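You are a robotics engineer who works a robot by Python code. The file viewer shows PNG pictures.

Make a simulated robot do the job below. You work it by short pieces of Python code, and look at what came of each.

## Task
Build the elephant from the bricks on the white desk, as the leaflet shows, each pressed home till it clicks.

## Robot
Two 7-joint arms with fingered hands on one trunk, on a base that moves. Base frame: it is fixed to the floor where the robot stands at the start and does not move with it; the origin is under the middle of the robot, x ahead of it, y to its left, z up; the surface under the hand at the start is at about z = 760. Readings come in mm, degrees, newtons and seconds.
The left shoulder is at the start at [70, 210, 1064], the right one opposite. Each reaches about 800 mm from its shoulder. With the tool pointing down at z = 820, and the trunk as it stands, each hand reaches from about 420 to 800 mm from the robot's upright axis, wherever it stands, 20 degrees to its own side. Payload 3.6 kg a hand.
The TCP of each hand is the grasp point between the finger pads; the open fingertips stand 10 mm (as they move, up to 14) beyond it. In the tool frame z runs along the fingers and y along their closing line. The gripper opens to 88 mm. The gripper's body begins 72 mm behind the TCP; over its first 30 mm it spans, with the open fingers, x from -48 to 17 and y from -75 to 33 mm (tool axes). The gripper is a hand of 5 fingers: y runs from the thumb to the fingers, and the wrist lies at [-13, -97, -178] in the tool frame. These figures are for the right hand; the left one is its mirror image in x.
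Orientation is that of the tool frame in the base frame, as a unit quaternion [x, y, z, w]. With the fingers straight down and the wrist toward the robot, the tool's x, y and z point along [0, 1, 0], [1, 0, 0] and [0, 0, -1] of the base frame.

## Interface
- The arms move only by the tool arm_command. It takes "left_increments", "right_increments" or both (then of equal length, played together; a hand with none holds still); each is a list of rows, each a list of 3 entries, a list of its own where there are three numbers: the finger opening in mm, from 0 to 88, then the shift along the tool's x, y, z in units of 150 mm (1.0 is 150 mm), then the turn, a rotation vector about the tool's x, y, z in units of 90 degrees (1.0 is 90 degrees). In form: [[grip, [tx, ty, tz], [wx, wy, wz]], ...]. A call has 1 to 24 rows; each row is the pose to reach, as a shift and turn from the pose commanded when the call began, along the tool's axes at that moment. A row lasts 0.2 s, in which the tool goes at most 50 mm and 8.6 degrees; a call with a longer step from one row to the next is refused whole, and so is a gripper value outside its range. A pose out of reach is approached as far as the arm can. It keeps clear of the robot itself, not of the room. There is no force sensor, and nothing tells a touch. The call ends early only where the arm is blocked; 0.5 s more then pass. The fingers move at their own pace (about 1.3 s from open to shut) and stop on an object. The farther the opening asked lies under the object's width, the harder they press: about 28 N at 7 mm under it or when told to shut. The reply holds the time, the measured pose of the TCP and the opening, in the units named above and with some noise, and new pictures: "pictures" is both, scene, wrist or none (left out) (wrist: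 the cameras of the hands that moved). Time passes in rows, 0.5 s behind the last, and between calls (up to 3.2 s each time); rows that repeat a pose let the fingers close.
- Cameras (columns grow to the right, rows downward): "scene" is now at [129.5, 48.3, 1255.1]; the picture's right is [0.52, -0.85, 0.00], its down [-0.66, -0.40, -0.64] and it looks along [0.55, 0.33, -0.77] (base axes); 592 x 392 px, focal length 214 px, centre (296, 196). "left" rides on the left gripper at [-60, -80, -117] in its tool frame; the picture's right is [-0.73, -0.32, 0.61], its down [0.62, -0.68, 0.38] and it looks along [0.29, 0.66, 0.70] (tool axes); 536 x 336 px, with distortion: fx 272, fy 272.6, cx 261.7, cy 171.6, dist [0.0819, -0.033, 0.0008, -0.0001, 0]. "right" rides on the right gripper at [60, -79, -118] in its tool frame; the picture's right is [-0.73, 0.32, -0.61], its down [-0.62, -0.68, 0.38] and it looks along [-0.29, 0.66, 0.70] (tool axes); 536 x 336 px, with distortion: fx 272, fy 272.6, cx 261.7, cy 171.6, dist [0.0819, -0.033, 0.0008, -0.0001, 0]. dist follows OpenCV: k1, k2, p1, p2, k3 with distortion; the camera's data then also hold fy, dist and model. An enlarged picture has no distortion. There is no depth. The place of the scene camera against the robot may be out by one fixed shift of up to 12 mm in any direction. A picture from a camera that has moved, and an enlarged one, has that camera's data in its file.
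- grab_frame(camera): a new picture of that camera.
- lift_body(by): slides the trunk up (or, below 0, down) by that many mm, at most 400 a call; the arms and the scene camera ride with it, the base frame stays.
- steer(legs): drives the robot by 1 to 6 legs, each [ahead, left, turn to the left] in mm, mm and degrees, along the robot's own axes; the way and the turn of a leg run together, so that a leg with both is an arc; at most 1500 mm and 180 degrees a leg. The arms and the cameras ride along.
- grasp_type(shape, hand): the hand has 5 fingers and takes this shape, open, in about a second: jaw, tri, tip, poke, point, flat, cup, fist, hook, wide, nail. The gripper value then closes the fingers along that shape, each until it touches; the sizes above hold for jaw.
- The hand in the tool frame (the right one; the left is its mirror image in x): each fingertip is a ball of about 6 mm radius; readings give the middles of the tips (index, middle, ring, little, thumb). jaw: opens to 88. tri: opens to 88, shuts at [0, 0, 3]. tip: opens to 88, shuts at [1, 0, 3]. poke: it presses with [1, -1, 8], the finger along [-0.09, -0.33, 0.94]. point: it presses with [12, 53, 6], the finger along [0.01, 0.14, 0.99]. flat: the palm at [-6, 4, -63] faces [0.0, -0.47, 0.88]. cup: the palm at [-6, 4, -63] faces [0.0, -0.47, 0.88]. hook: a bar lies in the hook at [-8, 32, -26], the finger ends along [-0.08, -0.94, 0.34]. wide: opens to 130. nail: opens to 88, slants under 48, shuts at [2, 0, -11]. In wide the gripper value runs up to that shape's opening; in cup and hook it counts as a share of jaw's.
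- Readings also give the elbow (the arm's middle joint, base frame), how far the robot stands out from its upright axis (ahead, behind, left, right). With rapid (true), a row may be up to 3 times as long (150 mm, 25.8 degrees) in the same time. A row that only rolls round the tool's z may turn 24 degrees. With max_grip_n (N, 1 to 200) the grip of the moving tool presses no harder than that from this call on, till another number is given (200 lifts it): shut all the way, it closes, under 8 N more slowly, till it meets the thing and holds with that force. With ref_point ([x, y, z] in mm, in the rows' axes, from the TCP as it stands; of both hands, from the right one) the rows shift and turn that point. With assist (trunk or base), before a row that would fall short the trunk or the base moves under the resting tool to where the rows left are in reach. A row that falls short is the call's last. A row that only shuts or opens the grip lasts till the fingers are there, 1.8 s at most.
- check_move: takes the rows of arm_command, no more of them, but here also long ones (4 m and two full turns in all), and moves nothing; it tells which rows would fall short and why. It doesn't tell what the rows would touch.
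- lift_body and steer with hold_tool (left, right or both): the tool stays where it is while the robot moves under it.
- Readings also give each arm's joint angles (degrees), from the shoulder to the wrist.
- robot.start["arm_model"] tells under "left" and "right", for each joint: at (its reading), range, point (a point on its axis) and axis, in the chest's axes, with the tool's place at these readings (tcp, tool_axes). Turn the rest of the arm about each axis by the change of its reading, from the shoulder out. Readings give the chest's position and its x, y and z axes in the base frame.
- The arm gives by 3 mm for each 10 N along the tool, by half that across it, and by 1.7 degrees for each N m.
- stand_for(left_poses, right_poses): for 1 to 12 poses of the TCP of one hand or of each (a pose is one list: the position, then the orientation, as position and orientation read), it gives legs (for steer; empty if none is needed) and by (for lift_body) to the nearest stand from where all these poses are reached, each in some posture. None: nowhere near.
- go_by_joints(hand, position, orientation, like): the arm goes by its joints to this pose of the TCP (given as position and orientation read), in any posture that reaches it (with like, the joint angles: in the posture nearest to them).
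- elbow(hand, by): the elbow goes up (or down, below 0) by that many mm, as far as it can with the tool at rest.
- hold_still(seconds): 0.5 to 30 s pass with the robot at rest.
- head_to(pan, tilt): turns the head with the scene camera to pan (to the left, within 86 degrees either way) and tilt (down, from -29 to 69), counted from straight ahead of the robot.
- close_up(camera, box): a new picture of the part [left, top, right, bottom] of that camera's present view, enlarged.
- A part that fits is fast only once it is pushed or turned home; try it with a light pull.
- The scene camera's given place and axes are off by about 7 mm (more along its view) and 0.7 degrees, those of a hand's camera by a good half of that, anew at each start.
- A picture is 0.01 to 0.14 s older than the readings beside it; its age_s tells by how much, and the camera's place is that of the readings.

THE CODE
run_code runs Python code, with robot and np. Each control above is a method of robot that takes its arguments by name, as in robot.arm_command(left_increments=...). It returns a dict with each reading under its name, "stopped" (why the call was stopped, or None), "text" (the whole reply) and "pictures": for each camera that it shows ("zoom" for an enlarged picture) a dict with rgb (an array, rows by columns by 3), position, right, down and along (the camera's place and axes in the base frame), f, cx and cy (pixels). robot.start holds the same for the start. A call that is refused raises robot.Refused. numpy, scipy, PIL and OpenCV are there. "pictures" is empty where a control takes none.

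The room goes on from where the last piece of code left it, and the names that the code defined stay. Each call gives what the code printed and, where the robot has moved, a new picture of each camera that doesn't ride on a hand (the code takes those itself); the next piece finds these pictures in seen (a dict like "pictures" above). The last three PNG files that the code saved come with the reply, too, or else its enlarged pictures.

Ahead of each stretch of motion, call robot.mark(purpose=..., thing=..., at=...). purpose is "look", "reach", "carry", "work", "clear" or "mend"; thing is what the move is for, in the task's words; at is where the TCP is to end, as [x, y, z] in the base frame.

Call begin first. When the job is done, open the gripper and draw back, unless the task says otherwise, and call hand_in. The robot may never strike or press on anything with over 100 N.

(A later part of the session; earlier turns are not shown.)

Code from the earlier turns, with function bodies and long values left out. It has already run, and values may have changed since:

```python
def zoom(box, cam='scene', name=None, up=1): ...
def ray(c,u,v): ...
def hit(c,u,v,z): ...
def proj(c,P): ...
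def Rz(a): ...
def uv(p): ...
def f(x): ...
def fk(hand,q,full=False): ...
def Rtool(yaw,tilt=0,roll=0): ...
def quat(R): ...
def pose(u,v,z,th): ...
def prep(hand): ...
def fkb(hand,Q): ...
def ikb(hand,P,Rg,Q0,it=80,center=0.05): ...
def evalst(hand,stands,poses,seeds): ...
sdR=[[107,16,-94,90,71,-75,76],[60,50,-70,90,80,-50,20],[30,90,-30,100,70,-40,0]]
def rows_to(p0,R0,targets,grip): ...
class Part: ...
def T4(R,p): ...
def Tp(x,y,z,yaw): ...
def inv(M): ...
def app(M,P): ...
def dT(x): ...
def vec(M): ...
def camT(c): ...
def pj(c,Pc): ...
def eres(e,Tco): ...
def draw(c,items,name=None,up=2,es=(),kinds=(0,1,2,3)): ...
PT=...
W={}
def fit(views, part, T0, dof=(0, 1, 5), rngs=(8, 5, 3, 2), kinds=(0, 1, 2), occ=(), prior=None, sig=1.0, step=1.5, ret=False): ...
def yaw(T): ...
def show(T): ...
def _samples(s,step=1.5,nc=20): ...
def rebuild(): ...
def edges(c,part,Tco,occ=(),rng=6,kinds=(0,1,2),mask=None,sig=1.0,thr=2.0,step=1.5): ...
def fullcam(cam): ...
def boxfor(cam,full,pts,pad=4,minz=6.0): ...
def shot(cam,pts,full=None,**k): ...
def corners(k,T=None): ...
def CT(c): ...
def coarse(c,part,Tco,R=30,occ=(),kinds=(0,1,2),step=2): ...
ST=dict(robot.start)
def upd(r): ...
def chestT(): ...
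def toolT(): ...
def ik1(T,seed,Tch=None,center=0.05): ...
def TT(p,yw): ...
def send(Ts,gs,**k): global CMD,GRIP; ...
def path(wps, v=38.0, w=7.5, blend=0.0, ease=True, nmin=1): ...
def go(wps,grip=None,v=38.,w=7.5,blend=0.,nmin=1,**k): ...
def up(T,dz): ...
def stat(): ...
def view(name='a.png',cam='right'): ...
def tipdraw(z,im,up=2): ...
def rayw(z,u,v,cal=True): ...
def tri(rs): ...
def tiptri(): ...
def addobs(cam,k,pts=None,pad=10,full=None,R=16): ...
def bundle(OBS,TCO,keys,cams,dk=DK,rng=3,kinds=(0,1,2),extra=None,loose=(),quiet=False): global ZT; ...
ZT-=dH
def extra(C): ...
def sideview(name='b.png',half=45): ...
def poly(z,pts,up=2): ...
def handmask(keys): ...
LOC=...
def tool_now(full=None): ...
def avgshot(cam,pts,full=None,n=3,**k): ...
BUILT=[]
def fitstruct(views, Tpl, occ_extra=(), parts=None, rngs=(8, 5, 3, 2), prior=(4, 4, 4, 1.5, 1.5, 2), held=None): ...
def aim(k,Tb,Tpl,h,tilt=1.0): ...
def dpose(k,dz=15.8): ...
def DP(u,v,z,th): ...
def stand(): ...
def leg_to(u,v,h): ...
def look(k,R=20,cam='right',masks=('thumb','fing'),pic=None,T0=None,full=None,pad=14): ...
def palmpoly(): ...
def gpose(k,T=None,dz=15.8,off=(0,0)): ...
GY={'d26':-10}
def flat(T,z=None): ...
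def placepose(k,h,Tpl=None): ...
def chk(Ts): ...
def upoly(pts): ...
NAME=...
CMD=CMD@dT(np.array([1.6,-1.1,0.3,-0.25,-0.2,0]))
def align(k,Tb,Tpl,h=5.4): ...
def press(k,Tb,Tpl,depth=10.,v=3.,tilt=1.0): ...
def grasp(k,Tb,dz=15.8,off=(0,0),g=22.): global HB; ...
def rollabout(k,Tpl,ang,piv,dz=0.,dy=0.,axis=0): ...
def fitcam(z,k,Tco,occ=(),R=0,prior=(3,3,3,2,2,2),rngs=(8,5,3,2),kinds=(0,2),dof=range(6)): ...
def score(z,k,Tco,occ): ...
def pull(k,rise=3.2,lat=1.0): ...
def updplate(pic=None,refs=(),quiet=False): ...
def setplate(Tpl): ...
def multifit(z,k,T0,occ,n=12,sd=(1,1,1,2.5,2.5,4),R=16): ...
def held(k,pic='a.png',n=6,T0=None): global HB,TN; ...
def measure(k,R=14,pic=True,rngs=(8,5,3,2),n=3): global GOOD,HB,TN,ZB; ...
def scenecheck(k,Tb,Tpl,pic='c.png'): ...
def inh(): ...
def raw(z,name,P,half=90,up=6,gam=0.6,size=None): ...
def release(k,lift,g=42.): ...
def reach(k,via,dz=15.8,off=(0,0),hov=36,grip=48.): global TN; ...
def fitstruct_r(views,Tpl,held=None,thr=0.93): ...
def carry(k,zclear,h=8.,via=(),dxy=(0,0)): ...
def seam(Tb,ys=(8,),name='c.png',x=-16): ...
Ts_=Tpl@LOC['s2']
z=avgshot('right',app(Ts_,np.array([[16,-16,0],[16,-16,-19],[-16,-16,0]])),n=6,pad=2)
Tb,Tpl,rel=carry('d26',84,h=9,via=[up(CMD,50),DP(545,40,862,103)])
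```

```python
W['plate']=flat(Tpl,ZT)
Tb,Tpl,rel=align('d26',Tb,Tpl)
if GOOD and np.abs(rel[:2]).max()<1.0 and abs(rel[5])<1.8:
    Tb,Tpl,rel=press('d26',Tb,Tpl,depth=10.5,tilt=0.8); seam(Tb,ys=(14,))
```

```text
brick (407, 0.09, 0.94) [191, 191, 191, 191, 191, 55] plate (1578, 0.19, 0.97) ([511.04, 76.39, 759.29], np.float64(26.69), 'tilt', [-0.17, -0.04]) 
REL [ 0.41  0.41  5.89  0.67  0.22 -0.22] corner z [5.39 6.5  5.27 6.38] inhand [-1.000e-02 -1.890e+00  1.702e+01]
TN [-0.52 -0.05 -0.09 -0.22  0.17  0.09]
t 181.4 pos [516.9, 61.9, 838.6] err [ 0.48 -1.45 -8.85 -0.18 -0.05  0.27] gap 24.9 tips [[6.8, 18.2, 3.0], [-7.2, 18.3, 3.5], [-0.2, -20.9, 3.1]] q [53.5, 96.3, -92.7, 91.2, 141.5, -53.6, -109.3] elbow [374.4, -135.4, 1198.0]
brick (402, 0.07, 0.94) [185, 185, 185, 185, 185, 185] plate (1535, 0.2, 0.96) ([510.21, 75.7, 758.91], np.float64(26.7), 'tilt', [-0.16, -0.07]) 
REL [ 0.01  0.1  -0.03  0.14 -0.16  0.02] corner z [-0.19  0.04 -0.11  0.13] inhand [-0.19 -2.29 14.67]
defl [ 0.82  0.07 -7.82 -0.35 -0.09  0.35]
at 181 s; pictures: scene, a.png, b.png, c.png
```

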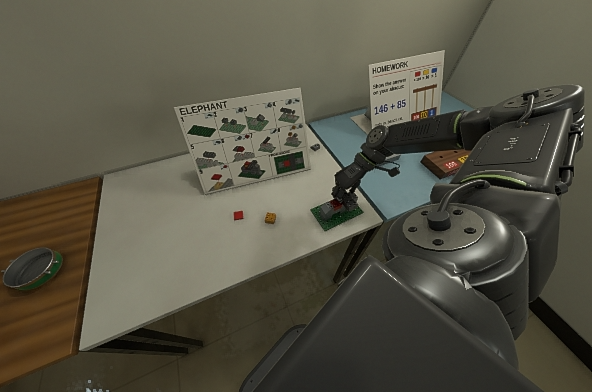

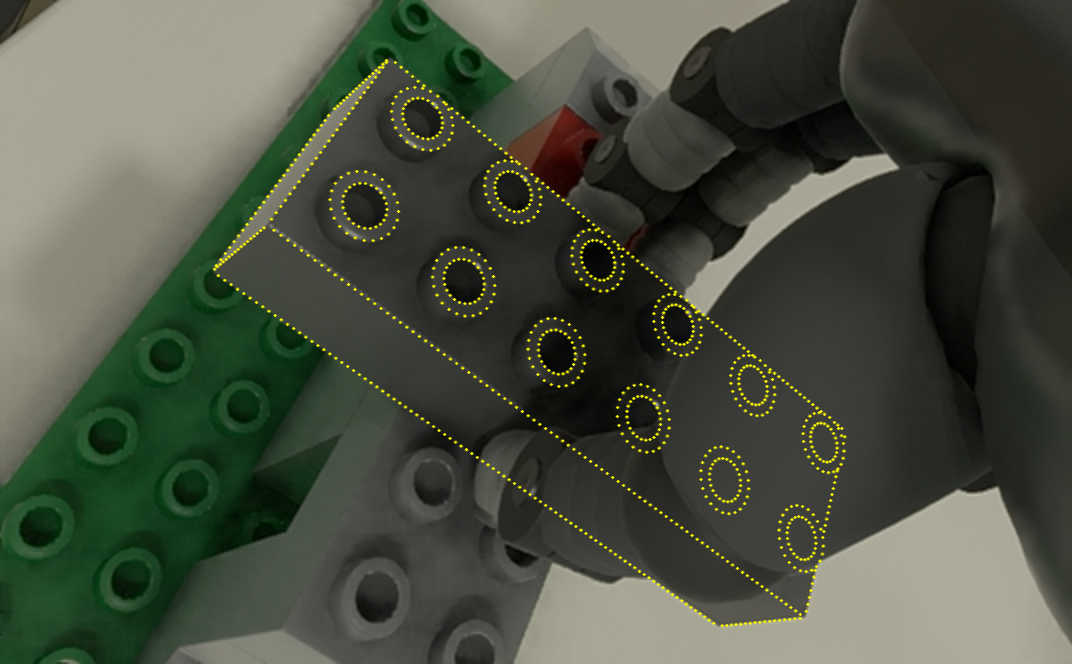

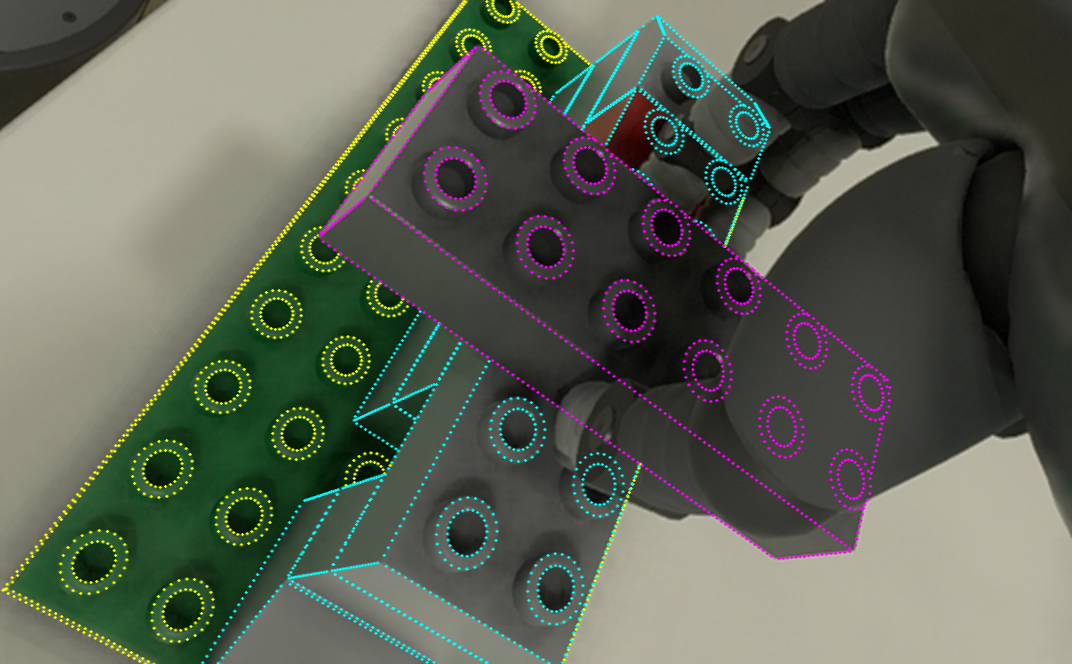

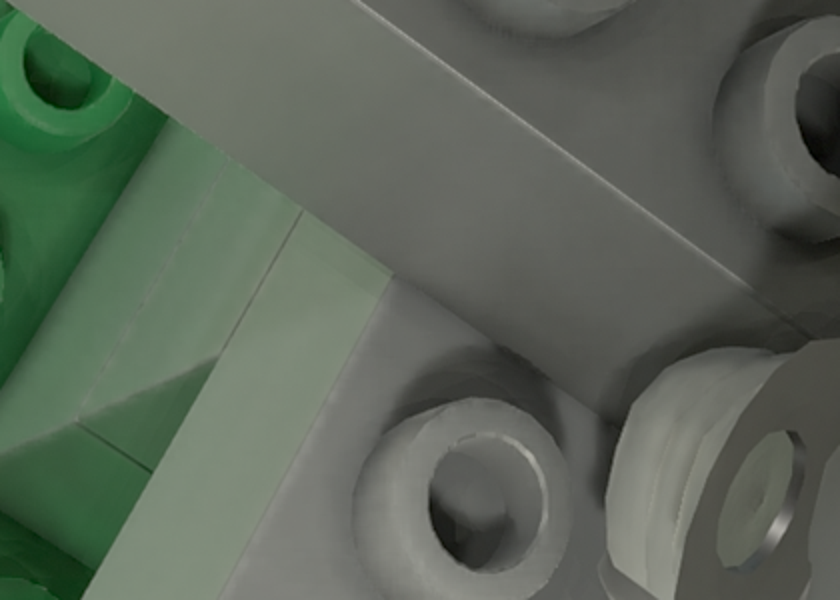

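```python
Tb,Tpl,rel,lift=pull('d26',rise=4.8)
if abs(rel[2])<0.7 and lift>0.5:
    release('d26',lift,g=42.)
    W['plate']=flat(Tpl,ZT)
    Tb=reach('org',[up(CMD,38),DP(535,10,868,72)],dz=16.3,off=(0,1.5))
    Tpl=updplate('b.png')
```

```text
brick (404, 0.07, 0.94) [185, 185, 185, 184, 184, 184] plate (1554, 0.2, 0.96) ([509.89, 73.48, 760.09], np.float64(26.77), 'tilt', [0.09, 0.85]) 
REL [ 0.01  0.1   0.04  0.15 -0.05  0.02] corner z [-0.1   0.15 -0.08  0.18] inhand [-1.000e-02 -2.260e+00  1.664e+01]
plate lifted under the brick by 0.57 defl [ 0.33 -1.04  1.39 -0.19  0.18  0.19]
t 187.8 pos [477.7, 305.3, 813.0] err [-0.19  0.87 -0.99 -0.22  0.14 -0.15] gap 47.0 tips [[7.5, 30.8, 4.6], [-6.8, 30.0, 2.6], [0.2, -29.9, 1.6]] q [49.2, 72.8, -82.9, 110.4, 56.2, -28.1, 15.1] elbow [424.4, -52.5, 1126.5]
TN [-0.3   0.95 -0.3  -0.38  0.01 -0.08]
look org (324, 0.07, 0.97) ([480.06, 305.65, 758.59], np.float64(78.57), 'tilt', [-0.13, 0.07]) d [ 1.25  1.46 -1.12]
plate by scene (4, -4) ([512.05, 71.06, 759.03], np.float64(27.0), 'tilt', [-0.06, 0.06]) (1844, 0.18, 0.97)
at 188 s; pictures: scene, a.png, b.png
```

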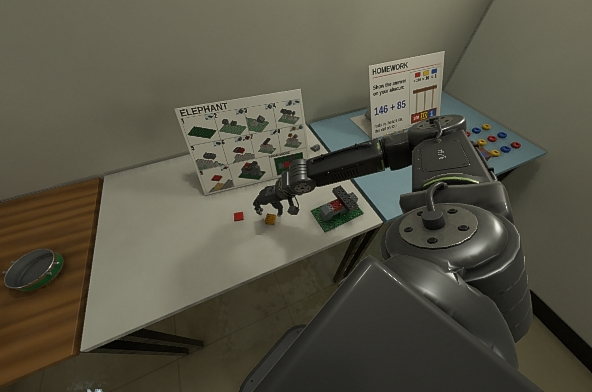

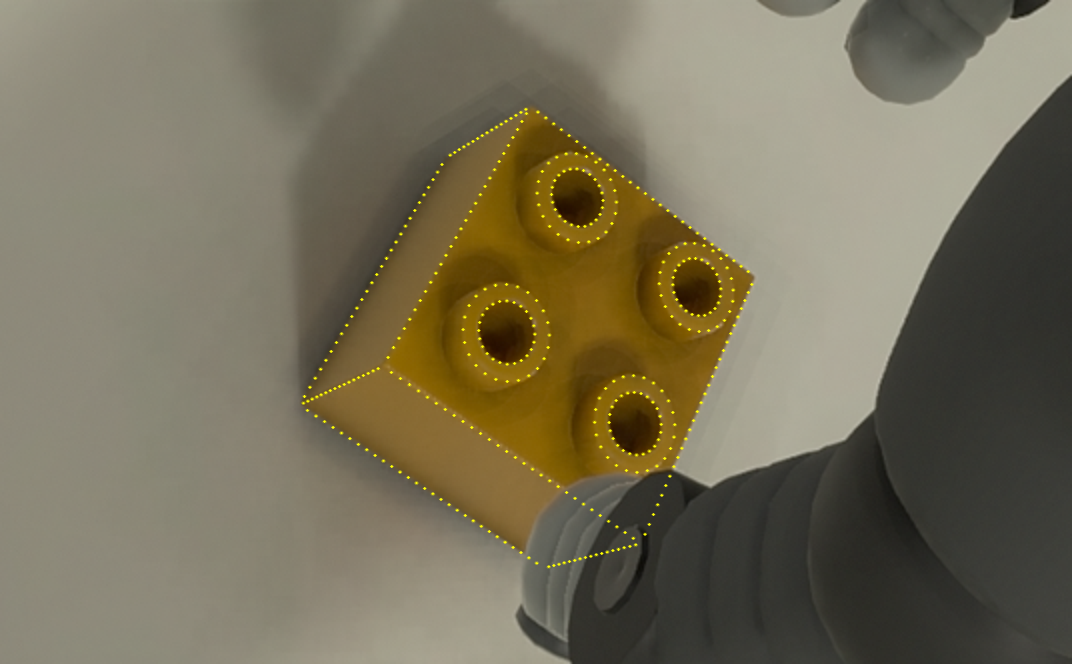

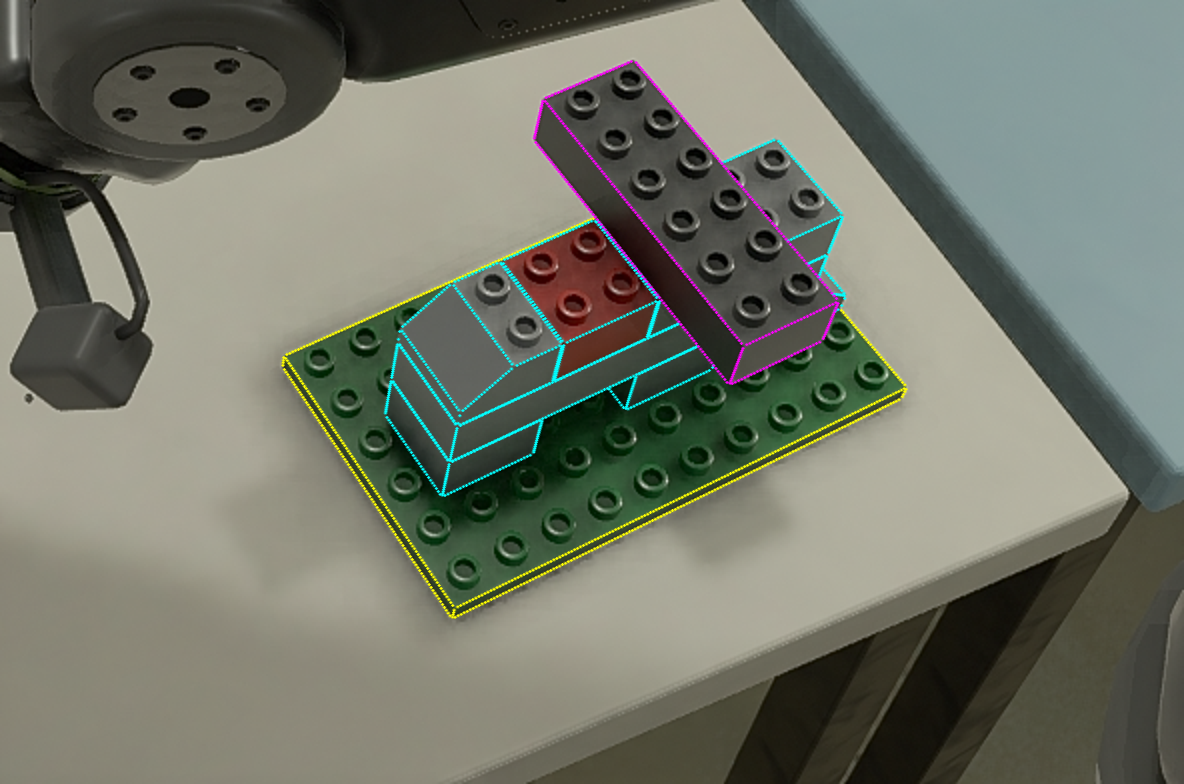

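```python
SOFF=np.array([1.8,-3.3,0]); setplate(Tpl)
G=grasp('org',Tb,dz=16.5,off=(0,1.5),g=22.)
held('org',pic=None,n=3)
Tb,Tpl,rel=carry('org',96,h=8.5,dxy=(0,5),via=[up(CMD,55),DP(530,10,872,28)])
```

```text
t 190.6 pos [477.2, 304.1, 774.7] err [ 0.69 -1.14  0.08 -0.11  0.01 -0.06] gap 22.6 tips [[8.4, 17.7, 2.8], [-6.0, 19.7, 2.7], [0.3, -20.3, 2.3]] q [49.6, 69.5, -87.9, 105.3, 52.2, -23.5, 17.8] elbow [431.6, -37.5, 1110.1]
multi [83, 83, 83]
held (264, 0.08, 0.98) [-1.74 -0.99 15.06] rot [ 0.   -0.75 -0.62]
t 194.2 pos [500.0, 94.0, 846.9] err [-0.4  -1.21  0.39 -0.12  0.13 -0.27] gap 25.2 tips [[7.6, 17.7, 3.7], [-8.1, 17.8, 4.0], [1.2, -20.9, 2.8]] q [49.1, 105.4, -96.5, 128.3, 11.5, -33.6, 92.2] elbow [341.2, -157.8, 1228.3]
brick (260, 0.0, 0.99) [89, 89, 89, 89] plate (1799, 0.26, 0.9) ([510.5, 73.34, 758.86], np.float64(26.96), 'tilt', [-0.16, 0.18]) 
REL [-0.33  4.66  8.81  1.01  0.91 -1.66] corner z [8.79 9.34 8.28 8.83] inhand [-1.38 -2.01 14.99]
TN [-1.47  0.35  0.66 -0.21  0.1  -0.1 ]
at 194 s; pictures: scene, a.png, b.png
```

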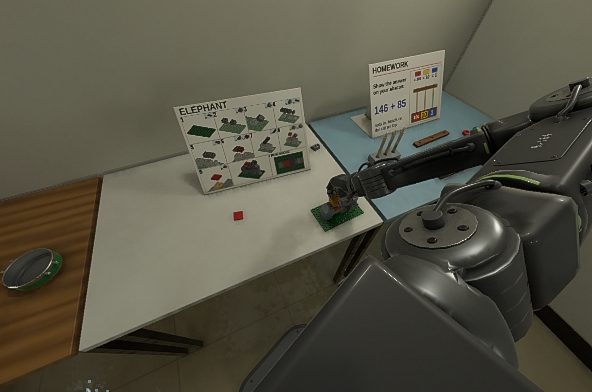

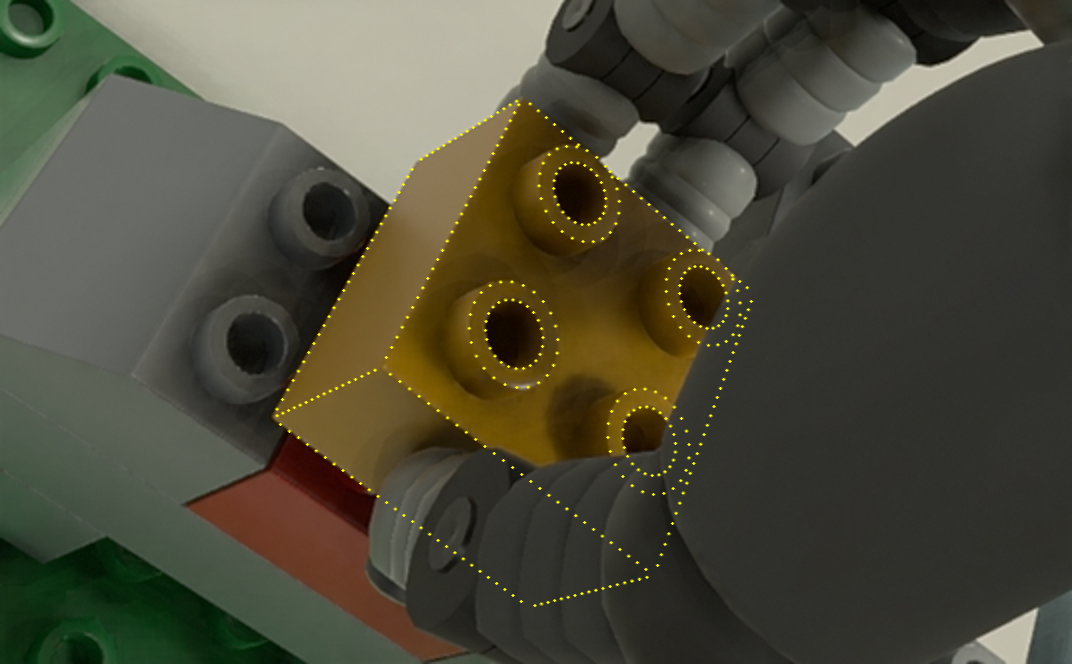

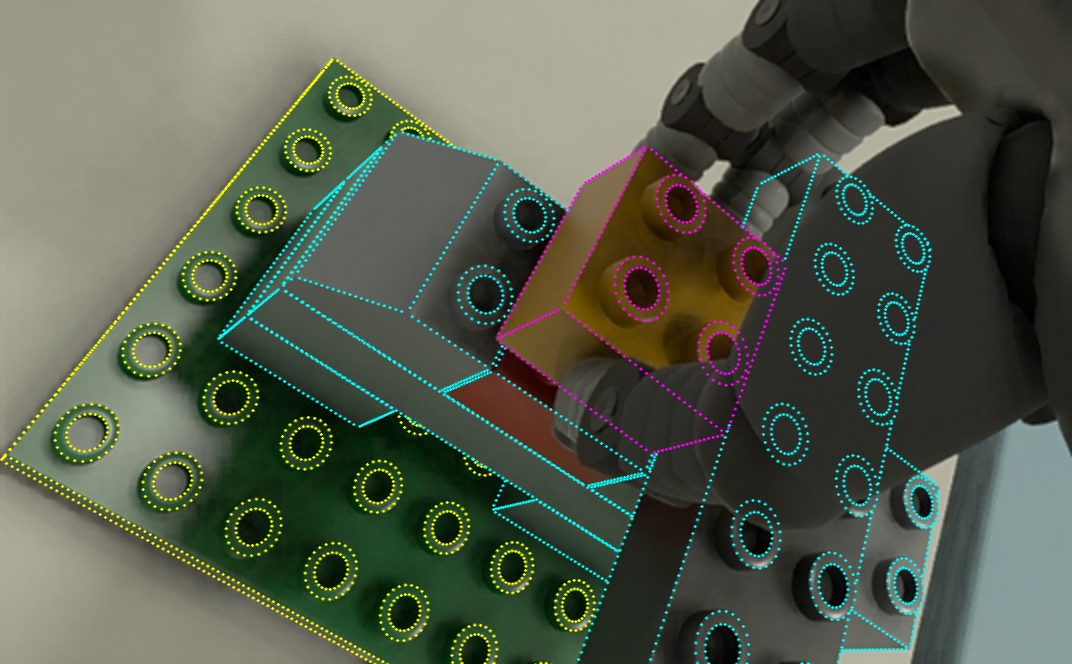

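```python
W['plate']=flat(Tpl,ZT)
Tb,Tpl,rel=align('org',Tb,Tpl)
if GOOD and np.abs(rel[:2]).max()<1.0 and abs(rel[5])<1.8:
    Tb,Tpl,rel=press('org',Tb,Tpl,depth=10.5,tilt=0.8); seam(Tb)
```

```text
brick (262, 0.01, 0.99) [92, 90, 90, 90, 90, 25] plate (1891, 0.27, 0.88) ([510.56, 72.98, 759.46], np.float64(27.0), 'tilt', [-0.08, 0.17]) 
REL [-0.03  0.05  5.55 -0.1  -0.1  -0.1 ] corner z [5.55 5.49 5.61 5.55] inhand [-1.43 -1.89 15.15]
TN [-1.76  0.19 -0.25 -0.15  0.01  0.02]
t 196.9 pos [503.7, 90.7, 836.1] err [-0.62  0.64 -8.26 -0.38 -0.04 -0.  ] gap 26.1 tips [[6.7, 17.9, 3.4], [-6.7, 18.6, 2.9], [-0.2, -19.6, 1.2]] q [49.6, 104.0, -99.4, 126.1, 5.5, -32.5, 95.2] elbow [346.4, -156.2, 1221.3]
brick (254, 0.0, 0.99) [86, 86, 86, 85, 85, 85] plate (1781, 0.25, 0.89) ([508.33, 73.37, 759.37], np.float64(26.98), 'tilt', [-0.13, 0.08]) 
REL [ 0.38 -0.16 -0.24 -0.07 -0.26  0.36] corner z [-0.3  -0.34 -0.15 -0.19] inhand [-1.94 -1.29 12.84]
defl [-0.13 -1.83 -8.16 -0.47  0.04  0.14]
at 197 s; pictures: scene, a.png, b.png, c.png
```

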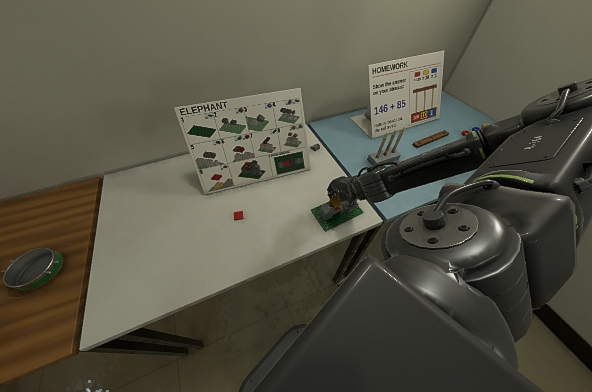

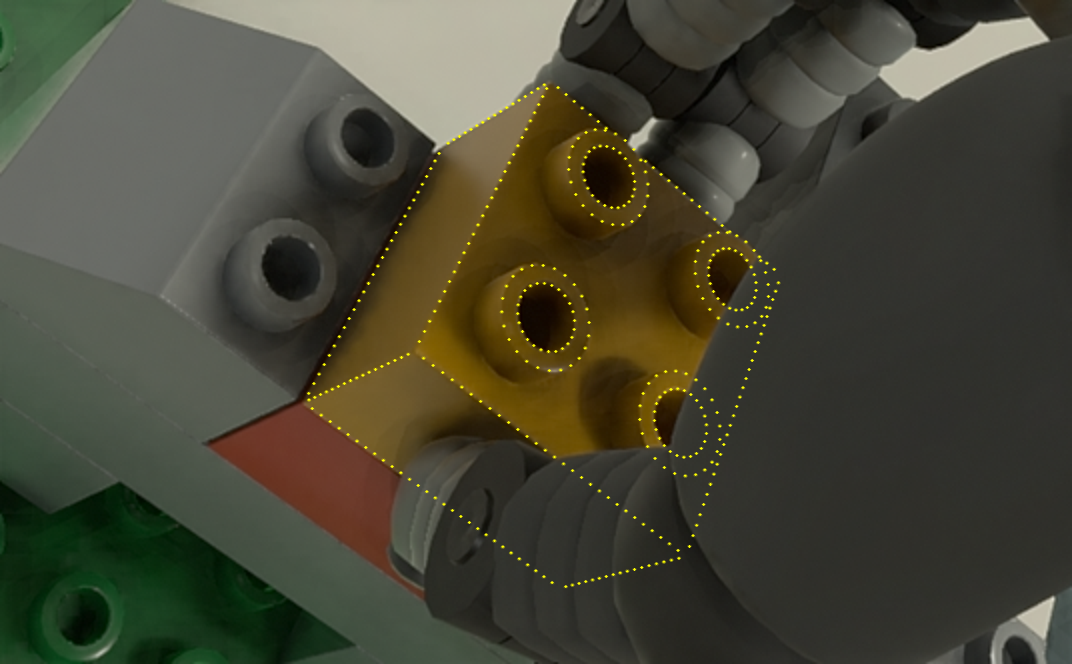

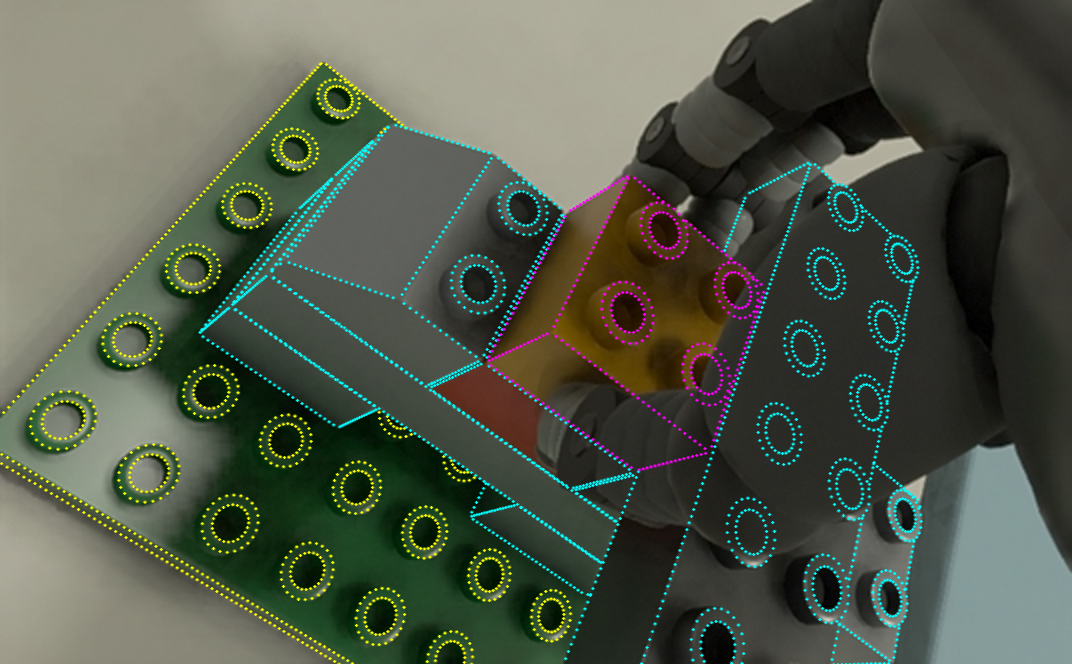

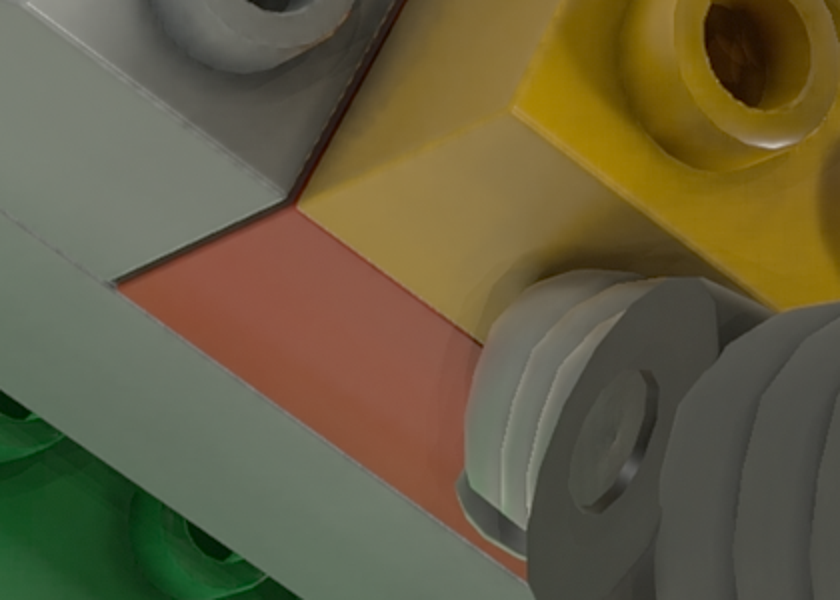

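```python
Tb,Tpl,rel,lift=pull('org',rise=4.8)
if abs(rel[2])<0.7 and lift>0.4:
    release('org',lift,g=42.)
    W['plate']=flat(Tpl,ZT)
print(stand(),ST['chest position'])
st2=[(u,v,h,1197) for u in (140,160,180) for v in (-20,10,40,80) for h in (22,30,38,46)]
M2,Q2,E2=evalst('right',st2,[dpose('s3',12.5),dpose('s3',50),(841,-245,900,82)],sdR)
o=np.argsort(-M2.min(1))
for i in o[:16]: print(st2[i],np.round(M2[i]).astype(int).tolist(),np.round(Q2[i,0]).astype(int).tolist(),np.round(Rz(st2[i][2])@E2[i,0]+[st2[i][0],st2[i][1],st2[i][3]]))
```

```text
brick (257, 0.0, 0.99) [85, 85, 85, 85, 85, 85] plate (1829, 0.26, 0.9) ([507.78, 73.14, 760.37], np.float64(26.38), 'tilt', [-0.14, -0.9]) 
REL [-0.28  0.17  0.39  0.1   0.19  0.17] corner z [0.42 0.47 0.31 0.37] inhand [-1.41 -2.46 14.49]
plate lifted under the brick by 0.87 defl [-1.11 -0.39  1.27 -0.07  0.12  0.09]
[ 40.11003627 190.12278925  21.5       ] [-32.6, 190.6, 1195.7]
(180, -20, 46, 1197) [7, 9, 20] [18, 73, -47, 40, 139, -74, -120] [ 622. -279. 1096.]
(180, -20, 38, 1197) [6, 8, 22] [44, 64, -73, 35, 138, -75, -119] [ 618. -281. 1089.]
(180, 10, 46, 1197) [2, 5, 16] [20, 71, -50, 31, 140, -79, -126] [ 624. -242. 1090.]
(180, -20, 30, 1197) [1, 6, 18] [57, 49, -84, 20, 137, -80, -121] [ 614. -257. 1076.]
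(180, 10, 38, 1197) [1, 4, 18] [44, 62, -74, 26, 139, -80, -125] [ 620. -243. 1083.]
(160, -20, 46, 1197) [-5, 4, 18] [35, 65, -62, 20, 139, -81, -126] [ 620. -232. 1078.]
(180, -20, 22, 1197) [-14, -20, 17] [62, 34, -88, 8, 136, -81, -123] [ 600. -236. 1071.]
(160, 10, 30, 1197) [-24, -13, 12] [58, 44, -80, 5, 134, -81, -128] [ 599. -202. 1072.]
(160, 40, 38, 1197) [-28, -24, 9] [40, 64, -58, 27, 127, -78, -123] [ 595. -223. 1085.]
(140, -20, 38, 1197) [-28, -17, 13] [54, 48, -68, 3, 127, -81, -128] [ 601. -196. 1074.]
(160, -20, 22, 1197) [-33, -31, 13] [63, 30, -84, 2, 131, -81, -125] [ 583. -218. 1073.]
(140, -20, 30, 1197) [-37, -27, 11] [57, 50, -76, 25, 129, -75, -117] [ 574. -265. 1083.]
(160, -20, 30, 1197) [-17, -38, 15] [59, 41, -81, 6, 134, -81, -126] [ 601. -218. 1071.]
(160, -20, 38, 1197) [-39, 2, 17] [52, 48, -69, 2, 129, -81, -129] [ 619. -198. 1069.]
(180, 10, 30, 1197) [-39, 2, 15] [57, 42, -78, 2, 131, -81, -130] [ 619. -191. 1067.]
(180, 80, 22, 1197) [-40, -26, 4] [58, 50, -82, 25, 131, -76, -123] [ 577. -223. 1086.]
at 200 s; pictures: scene, a.png, b.png
```

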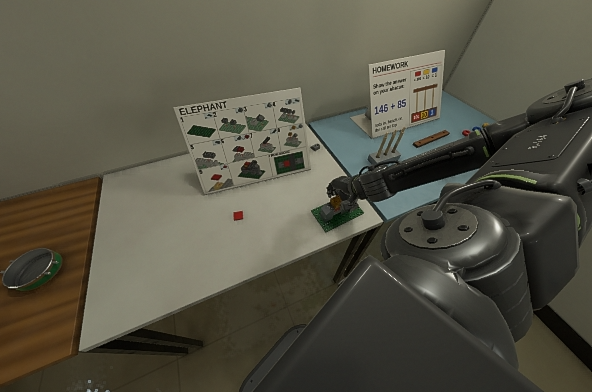

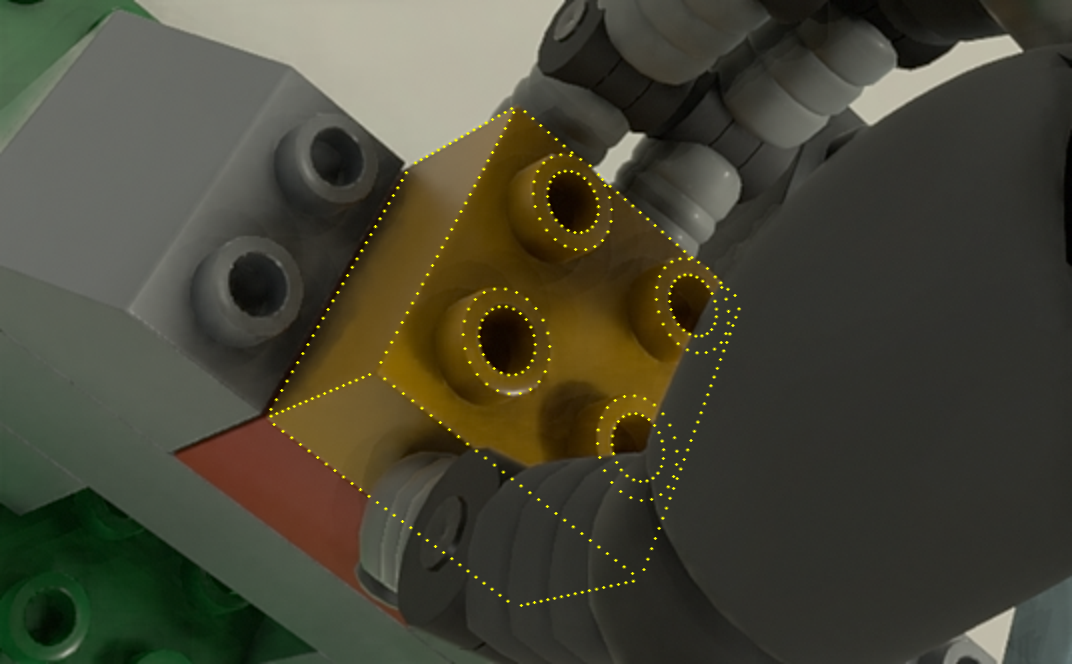

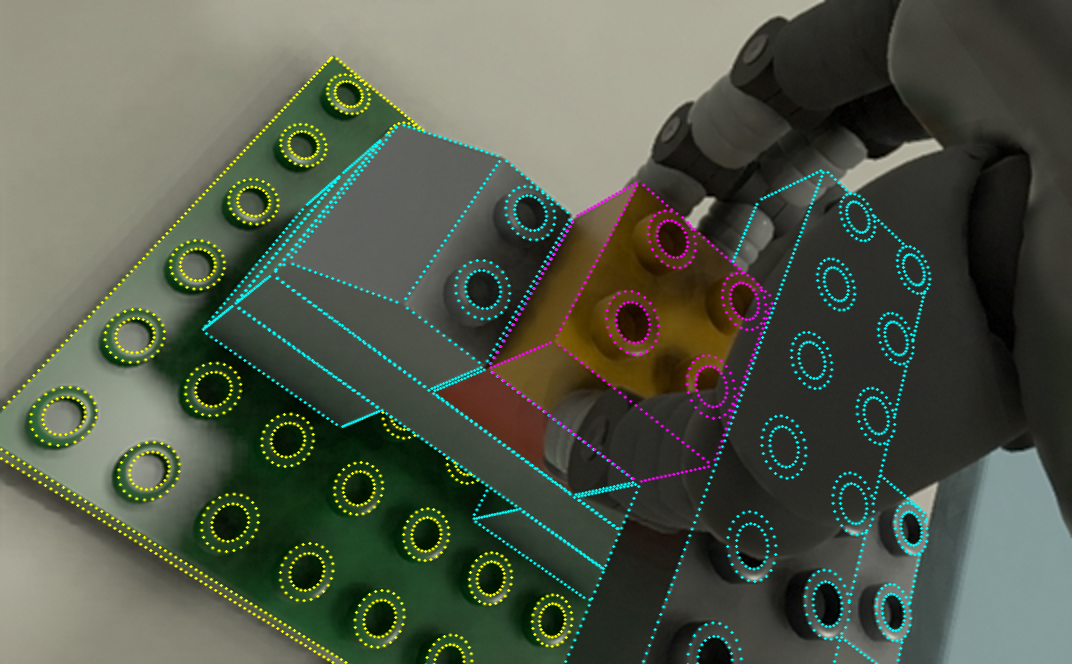

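```python
print(ST.keys())
print({k:ST[k] for k in ST if k not in ('text','pictures')})
for k in W: print(k,show(W[k]), 'LOC', show(LOC[k]) if k in LOC else None)
print(BUILT, NAME)
```

```text
dict_keys(['stopped', 'text', 'time', 'left_position', 'left_orientation', 'left_finger_gap', 'left_shape', 'left_fingertips', 'left_joint angles', 'left_elbow', 'right_position', 'right_orientation', 'right_finger_gap', 'right_shape', 'right_fingertips', 'right_joint angles', 'right_elbow', 'trunk travel left (down, up)', 'robot x, y, heading', 'stands out', 'chest position', 'chest axes', 'head pan, tilt', 'pictures', 'arm_model', "right joints allow a turn about the tool's z of"])
{'stopped': None, 'time': 200.3, 'left_position': [-30.3, 741.0, 1137.6], 'left_orientation': [0.389, 0.921, -0.001, 0.001], 'left_finger_gap': 88.0, 'left_shape': 'jaw', 'left_fingertips': [[-5.0, 48.5, 2.1], [9.1, 51.2, 2.7], [23.6, 50.0, -0.4], [36.1, 47.7, -16.7], [-0.5, -50.4, 1.7]], 'left_joint angles': [27.4, 130.1, -26.0, 127.3, 109.7, -40.0, 21.7], 'left_elbow': [-342.7, 520.6, 1373.1], 'right_position': [501.0, 88.2, 839.9], 'right_orientation': [0.514, 0.858, 0.005, 0.004], 'right_finger_gap': 41.4, 'right_shape': 'tri', 'right_fingertips': [[7.8, 26.6, 3.2], [-7.3, 26.9, 4.0], [-20.7, -5.1, -47.4], [-30.5, -6.9, -52.0], [0.3, -27.7, 3.4]], 'right_joint angles': [49.1, 105.0, -98.5, 127.3, 7.0, -32.7, 94.0], 'right_elbow': [342.9, -158.5, 1227.6], 'trunk travel left (down, up)': [-733.0, 207.0], 'robot x, y, heading': [-35.7, 191.0, 44.0], 'stands out': [451.0, 267.0, 525.0, 577.0], 'chest position': [-32.6, 190.6, 1195.7], 'chest axes': [[0.717, 0.697, -0.0007], [-0.697, 0.717, 0.0003], [0.0007, 0.0003, 1.0]], 'head pan, tilt': [-45.0, 51.9], 'arm_model': {'left': {'at': [27.45, 130.2, -26.47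, 127.73, 109.02, -39.37, 22.19], 'range': [[-66.0, 170.0], [-23.0, 147.0], [-147.0, 147.0], [2.0, 144.0], [-164.0, 164.0], [-81.0, 81.0], [-172.0, 172.0]], 'point': [[67.7, 141.0, 0.5], [67.7, 208.9, 0.6], [40.2, 279.1, 53.3], [3.7, 451.3, 179.7], [100.9, 451.7, 170.5], [286.1, 404.3, 118.8], [319.3, 404.3, 74.9]], 'axis': [[0.0, -1.0, -0.0013], [0.8864, -0.0006, 0.4628], [0.2987, -0.763, -0.5732], [-0.0787, 0.5789, -0.8116], [-0.935, 0.2395, 0.2615], [-0.3012, -0.9255, -0.2295], [-0.6042, -0.0009, 0.7968]], 'slides': [False, False, False, False, False, False, False], 'tcp': [383.5, 391.9, -58.8], 'tool_axes': [[0.0003, 1.0, 0.0014], [1.0, -0.0003, 0.003], [0.003, 0.0014, -1.0]]}, 'right': {'at': [107.4, 16.14, -93.97, 90.07, -109.1, 80.88, -103.86], 'range': [[-66.0, 170.0], [-23.0, 147.0], [-147.0, 147.0], [2.0, 144.0], [-164.0, 164.0], [-81.0, 81.0], [-172.0, 172.0]], 'point': [[67.7, -143.8, 0.1], [67.7, -211.7, 0.0], [152.0, -237.3, 26.6], [357.0, -269.2, 89.2], [410.2, -187.9, 99.3], [466.4, 1.9, 103.0], [499.7, 2.0, 59.2]], 'axis': [[0.0, -1.0, -0.0013], [0.3012, 0.0013, -0.9536], [0.916, -0.2784, 0.2889], [-0.2821, 0.0652, 0.9572], [0.2842, 0.9586, 0.0185], [-0.7736, 0.2406, -0.5862], [0.6043, 0.0015, -0.7968]], 'slides': [False, False, False, False, False, False, False], 'tcp': [563.9, 14.8, -74.5], 'tool_axes': [[0.0, 1.0, 0.0019], [1.0, 0.0, 0.0031], [0.0031, 0.0019, -1.0]]}}, "right joints allow a turn about the tool's z of": [50.0, -120.0]}
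g22a ([594.44, 143.86, 759.71], np.float64(48.5), 'tilt', [0.0, 0.0]) LOC ([0.0, -16.0, 6.41], np.float64(0.0), 'tilt', [0.0, 0.0])
g22b ([960.02, 177.09, 759.35], np.float64(86.31), 'tilt', [0.0, 0.0]) LOC ([0.0, 48.0, 6.41], np.float64(0.0), 'tilt', [0.0, 0.0])
s3 ([849.9, 128.68, 759.71], np.float64(129.93), 'tilt', [0.0, 0.0]) LOC ([0.0, -48.0, 64.01], np.float64(0.0), 'tilt', [0.0, 0.0])
s2 ([680.8, 103.07, 759.71], np.float64(-120.85), 'tilt', [0.0, 0.0]) LOC ([0.0, 48.0, 44.81], np.float64(180.0), 'tilt', [0.0, 0.0])
s1 ([448.65, 202.37, 759.33], np.float64(106.41), 'tilt', [0.0, 0.0]) LOC ([0.0, -64.0, 6.41], np.float64(0.0), 'tilt', [0.0, 0.0])
g24 ([588.95, 253.01, 759.71], np.float64(133.61), 'tilt', [0.0, 0.0]) LOC ([0.0, -32.0, 44.81], np.float64(0.0), 'tilt', [0.0, 0.0])
g12 ([643.01, 205.83, 759.71], np.float64(6.24), 'tilt', [0.0, 0.0]) LOC ([0.0, -56.0, 25.61], np.float64(90.0), 'tilt', [0.0, 0.0])
red ([564.22, 357.33, 759.71], np.float64(50.31), 'tilt', [0.0, 0.0]) LOC ([0.0, 16.0, 44.81], np.float64(0.0), 'tilt', [0.0, 0.0])
org ([480.06, 305.65, 759.71], np.float64(78.57), 'tilt', [0.0, 0.0]) LOC ([0.0, 16.0, 64.01], np.float64(0.0), 'tilt', [0.0, 0.0])
g26 ([372.78, 371.84, 759.71], np.float64(52.93), 'tilt', [0.0, 0.0]) LOC ([0.0, 16.0, 25.61], np.float64(0.0), 'tilt', [0.0, 0.0])
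tile ([494.79, 415.74, 759.71], np.float64(101.33), 'tilt', [0.0, 0.0]) LOC ([0.0, 16.0, 83.21], np.float64(0.0), 'tilt', [0.0, 0.0])
d26 ([460.08, 500.53, 759.71], np.float64(144.25), 'tilt', [0.0, 0.0]) LOC ([0.0, -16.0, 64.01], np.float64(90.0), 'tilt', [0.0, 0.0])
plate ([507.78, 73.14, 759.71], np.float64(26.38), 'tilt', [0.0, 0.0]) LOC None
['g22a', 'g22b', 's1', 'g12', 'g26', 'g24', 'red', 's2', 'd26', 'org'] {'g22b': 'far grey 2x2 brick', 's1': 'grey slope brick (trunk tip)', 'g12': 'grey 1x2 brick', 'g26': 'grey 2x6 brick', 'g24': 'grey 2x4 brick', 's2': 'grey slope brick (back)', 'red': 'red 2x2 brick', 'd26': 'dark grey 2x6 brick (ears)', 'org': 'orange 2x2 brick', 's3': 'grey slope brick (forehead)', 'tile': 'red tile'}
at 200 s; pictures: none, as the robot has not moved
```

```python
c=view('a.png','scene'); c2=view('b.png','right')
print(stand(), show(CMD), show(toolT()))
print('s3',dpose('s3'),show(gpose('s3')), GY)
print('place s3 tool', show(W['plate']@LOC['s3']))
print(PT['s3'].V, PT['tile'].V)
print(sdR)
```

```text
[ 40.11003627 190.12278925  21.5       ] ([501.29, 89.96, 839.9], np.float64(118.15), 'tilt', [0.81, 0.23]) ([501.0, 88.2, 839.9], np.float64(118.15), 'tilt', [0.69, 0.26])
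s3 (np.float64(834.4446113982425), np.float64(-206.35735535299847), np.float64(775.5061960931097), np.float64(107.42945048313157)) ([849.9, 128.68, 775.51], np.float64(-140.07), 'tilt', [0.0, 0.0]) {'d26': -10}
place s3 tool ([529.11, 30.14, 823.71], np.float64(26.38), 'tilt', [0.0, 0.0])
[[-15.698 -15.698   0.   ]
 [-15.698  15.698   0.   ]
 [-15.698  15.698  18.913]
 [-15.698  -0.144  18.913]
 [-15.698 -15.698   6.906]
 [ 15.698 -15.698   0.   ]
 [ 15.698  15.698   0.   ]
 [ 15.698  15.698  18.913]
 [ 15.698  -0.144  18.913]
 [ 15.698 -15.698   6.906]] [[-15.698 -15.698   0.   ]
 [-15.698  15.698   0.   ]
 [-15.698  15.698   6.087]
 [-15.698 -15.698   6.087]
 [ 15.698 -15.698   0.   ]
 [ 15.698  15.698   0.   ]
 [ 15.698  15.698   6.087]
 [ 15.698 -15.698   6.087]]
[[107, 16, -94, 90, 71, -75, 76], [60, 50, -70, 90, 80, -50, 20], [30, 90, -30, 100, 70, -40, 0]]
at 200 s; pictures: a.png, b.png
```

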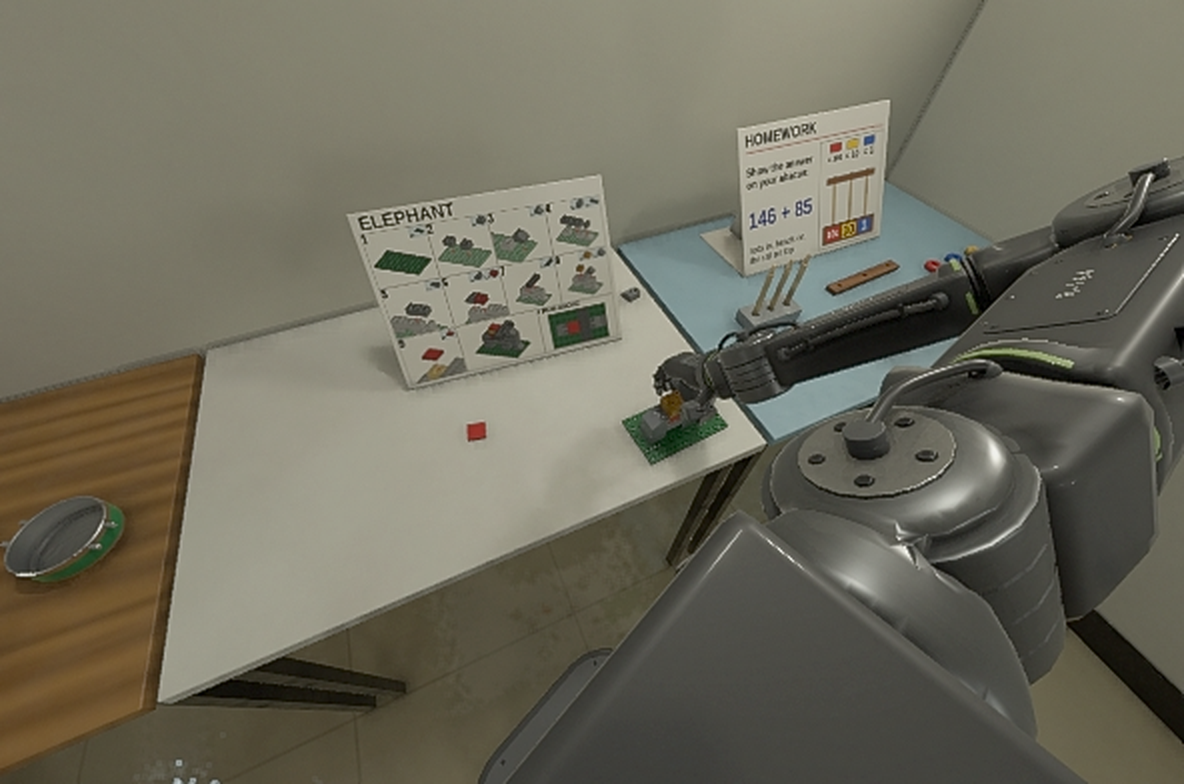

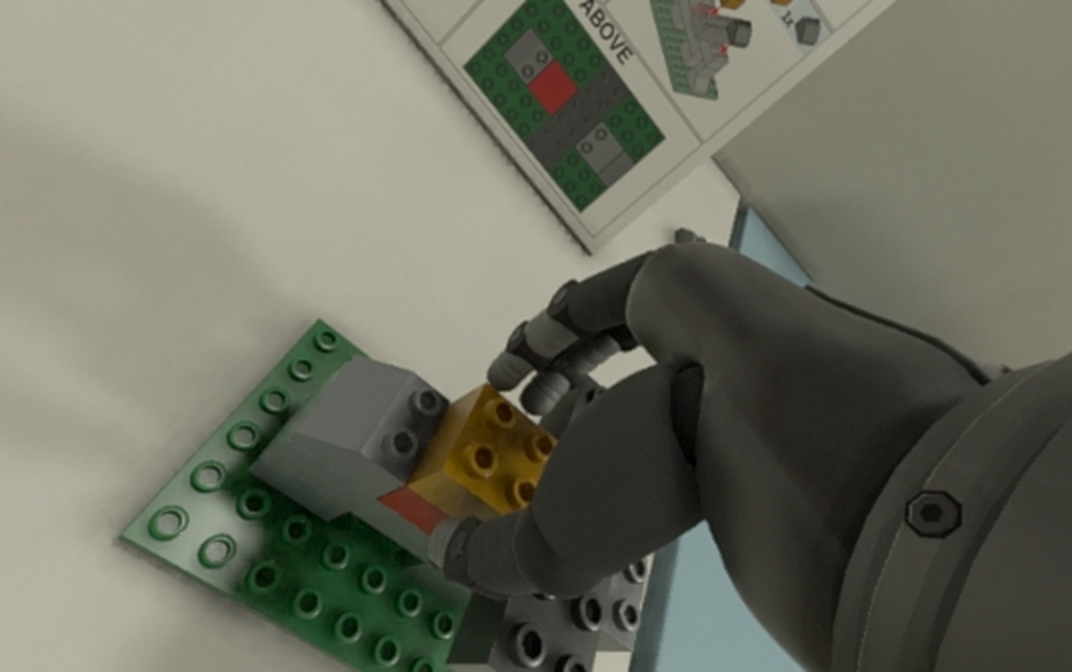

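```python
def ride(s0,leg,P,th,n=8):
    out=[]
    rel=Rz(-s0[2])@np.array([P[0]-s0[0],P[1]-s0[1],0])
    for f in np.linspace(0,1,n+1):
        t=leg[2]*f; k=np.sinc(np.radians(t/2)/np.pi)
        d=Rz(s0[2]+t/2)@np.array([leg[0]*f,leg[1]*f,0])*k
        b=np.array([s0[0],s0[1],0])+d
        out.append(np.round(np.r_[b[:2],s0[2]+t,(b+Rz(s0[2]+t)@rel)[:2],th+t],0).tolist())
    return out
q0=ST['right_joint angles']
for st in [(182,-22,42),(186,-26,44),(186,-26,40),(188,-28,46)]:
    leg=leg_to(*st); print(st,np.round(leg,1))
    print(ride(stand(),leg,(600,-225),70,6))
    poses=[(834,-206,773.5,107.4),(834,-206,812,107.4),(830,-235,880,100),(825,-245,890,90)]
    for cz in (1197,1150):
        m,Q,E=evalst('right',[st+(cz,)],poses,sdR+[q0]); print(cz,np.round(m,1),np.round(Q[0,0]),np.round(E[0,0]))
# waiting poses at B
poses=[(600,-225,890,th) for th in (50,60,70,80,87)]
m,Q,E=evalst('right',[(40,190,21.5,1197)],poses,sdR+[q0]); print(np.round(m,1)); print(np.round(Q[0]))
```

```text
(182, -22, 42) [   9.1 -256.4   20.5]
[[40.0, 190.0, 22.0, 600.0, -225.0, 70.0], [58.0, 151.0, 25.0, 642.0, -230.0, 73.0], [79.0, 114.0, 28.0, 684.0, -232.0, 77.0], [102.0, 78.0, 32.0, 726.0, -231.0, 80.0], [126.0, 43.0, 35.0, 768.0, -228.0, 84.0], [153.0, 10.0, 39.0, 810.0, -223.0, 87.0], [182.0, -22.0, 42.0, 852.0, -215.0, 90.0]]
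1197 [[12.2 12.9 13.3 23.6]] [  53.   71. -102.   41.  -20.   69.   55.] [ 165. -493.  -79.]
1150 [[12.7 10.6 14.9 21.5]] [  62.   79. -102.   52.  -28.   68.   62.] [ 140. -508.  -46.]
(186, -26, 44) [   5.8 -262.4   22.5]
[[40.0, 190.0, 22.0, 600.0, -225.0, 70.0], [58.0, 150.0, 25.0, 644.0, -227.0, 74.0], [79.0, 112.0, 29.0, 688.0, -227.0, 78.0], [102.0, 75.0, 33.0, 733.0, -223.0, 81.0], [128.0, 39.0, 36.0, 776.0, -217.0, 85.0], [156.0, 6.0, 40.0, 820.0, -207.0, 89.0], [186.0, -26.0, 44.0, 862.0, -195.0, 92.0]]
1197 [[14.3 14.4 17.5 24.9]] [ 50.  75. -98.  45. -20.  67.  55.] [ 146. -501.  -73.]
1150 [[14.1 11.7 16.1 22.5]] [ 54.  83. -94.  56. -28.  67.  62.] [ 120. -512.  -41.]
(186, -26, 40) [  14.9 -261.5   18.5]
[[40.0, 190.0, 22.0, 600.0, -225.0, 70.0], [59.0, 151.0, 25.0, 641.0, -233.0, 73.0], [81.0, 113.0, 28.0, 682.0, -240.0, 76.0], [104.0, 76.0, 31.0, 724.0, -244.0, 79.0], [130.0, 41.0, 34.0, 765.0, -245.0, 82.0], [157.0, 7.0, 37.0, 807.0, -245.0, 85.0], [186.0, -26.0, 40.0, 849.0, -242.0, 88.0]]
1197 [[13.5 13.9 12.9 24.5]] [  56.   70. -103.   43.  -22.   67.   57.] [ 174. -490.  -79.]
1150 [[13.7 11.6 16.  22.7]] [  65.   77. -103.   54.  -30.   67.   64.] [ 150. -505.  -47.]
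(188, -28, 46) [   1.8 -265.5   24.5]
[[40.0, 190.0, 22.0, 600.0, -225.0, 70.0], [58.0, 150.0, 26.0, 646.0, -225.0, 74.0], [79.0, 111.0, 30.0, 692.0, -221.0, 78.0], [102.0, 73.0, 34.0, 738.0, -214.0, 82.0], [128.0, 37.0, 38.0, 783.0, -204.0, 86.0], [157.0, 4.0, 42.0, 827.0, -190.0, 90.0], [188.0, -28.0, 46.0, 870.0, -174.0, 94.0]]
1197 [[15.3 15.3 18.5 25.3]] [ 45.  78. -95.  47. -18.  66.  54.] [ 131. -506.  -68.]
1150 [[15.  13.7 16.6 22.8]] [ 43.  86. -84.  57. -27.  66.  61.] [ 105. -515.  -37.]
[[39.9 30.1 18.   9.2  4.5]]
[[   3.  100.  -45.   76.  -17.   41.   91.]
 [  -4.   97.  -34.   70.  -22.   51.   85.]
 [   1.   90.  -28.   64.  -36.   63.   84.]
 [  62.   86.  -88.   58.  -38.   72.   76.]
 [  80.   83. -109.   53.  -35.   76.   69.]]
at 200 s; pictures: none, as the robot has not moved
```

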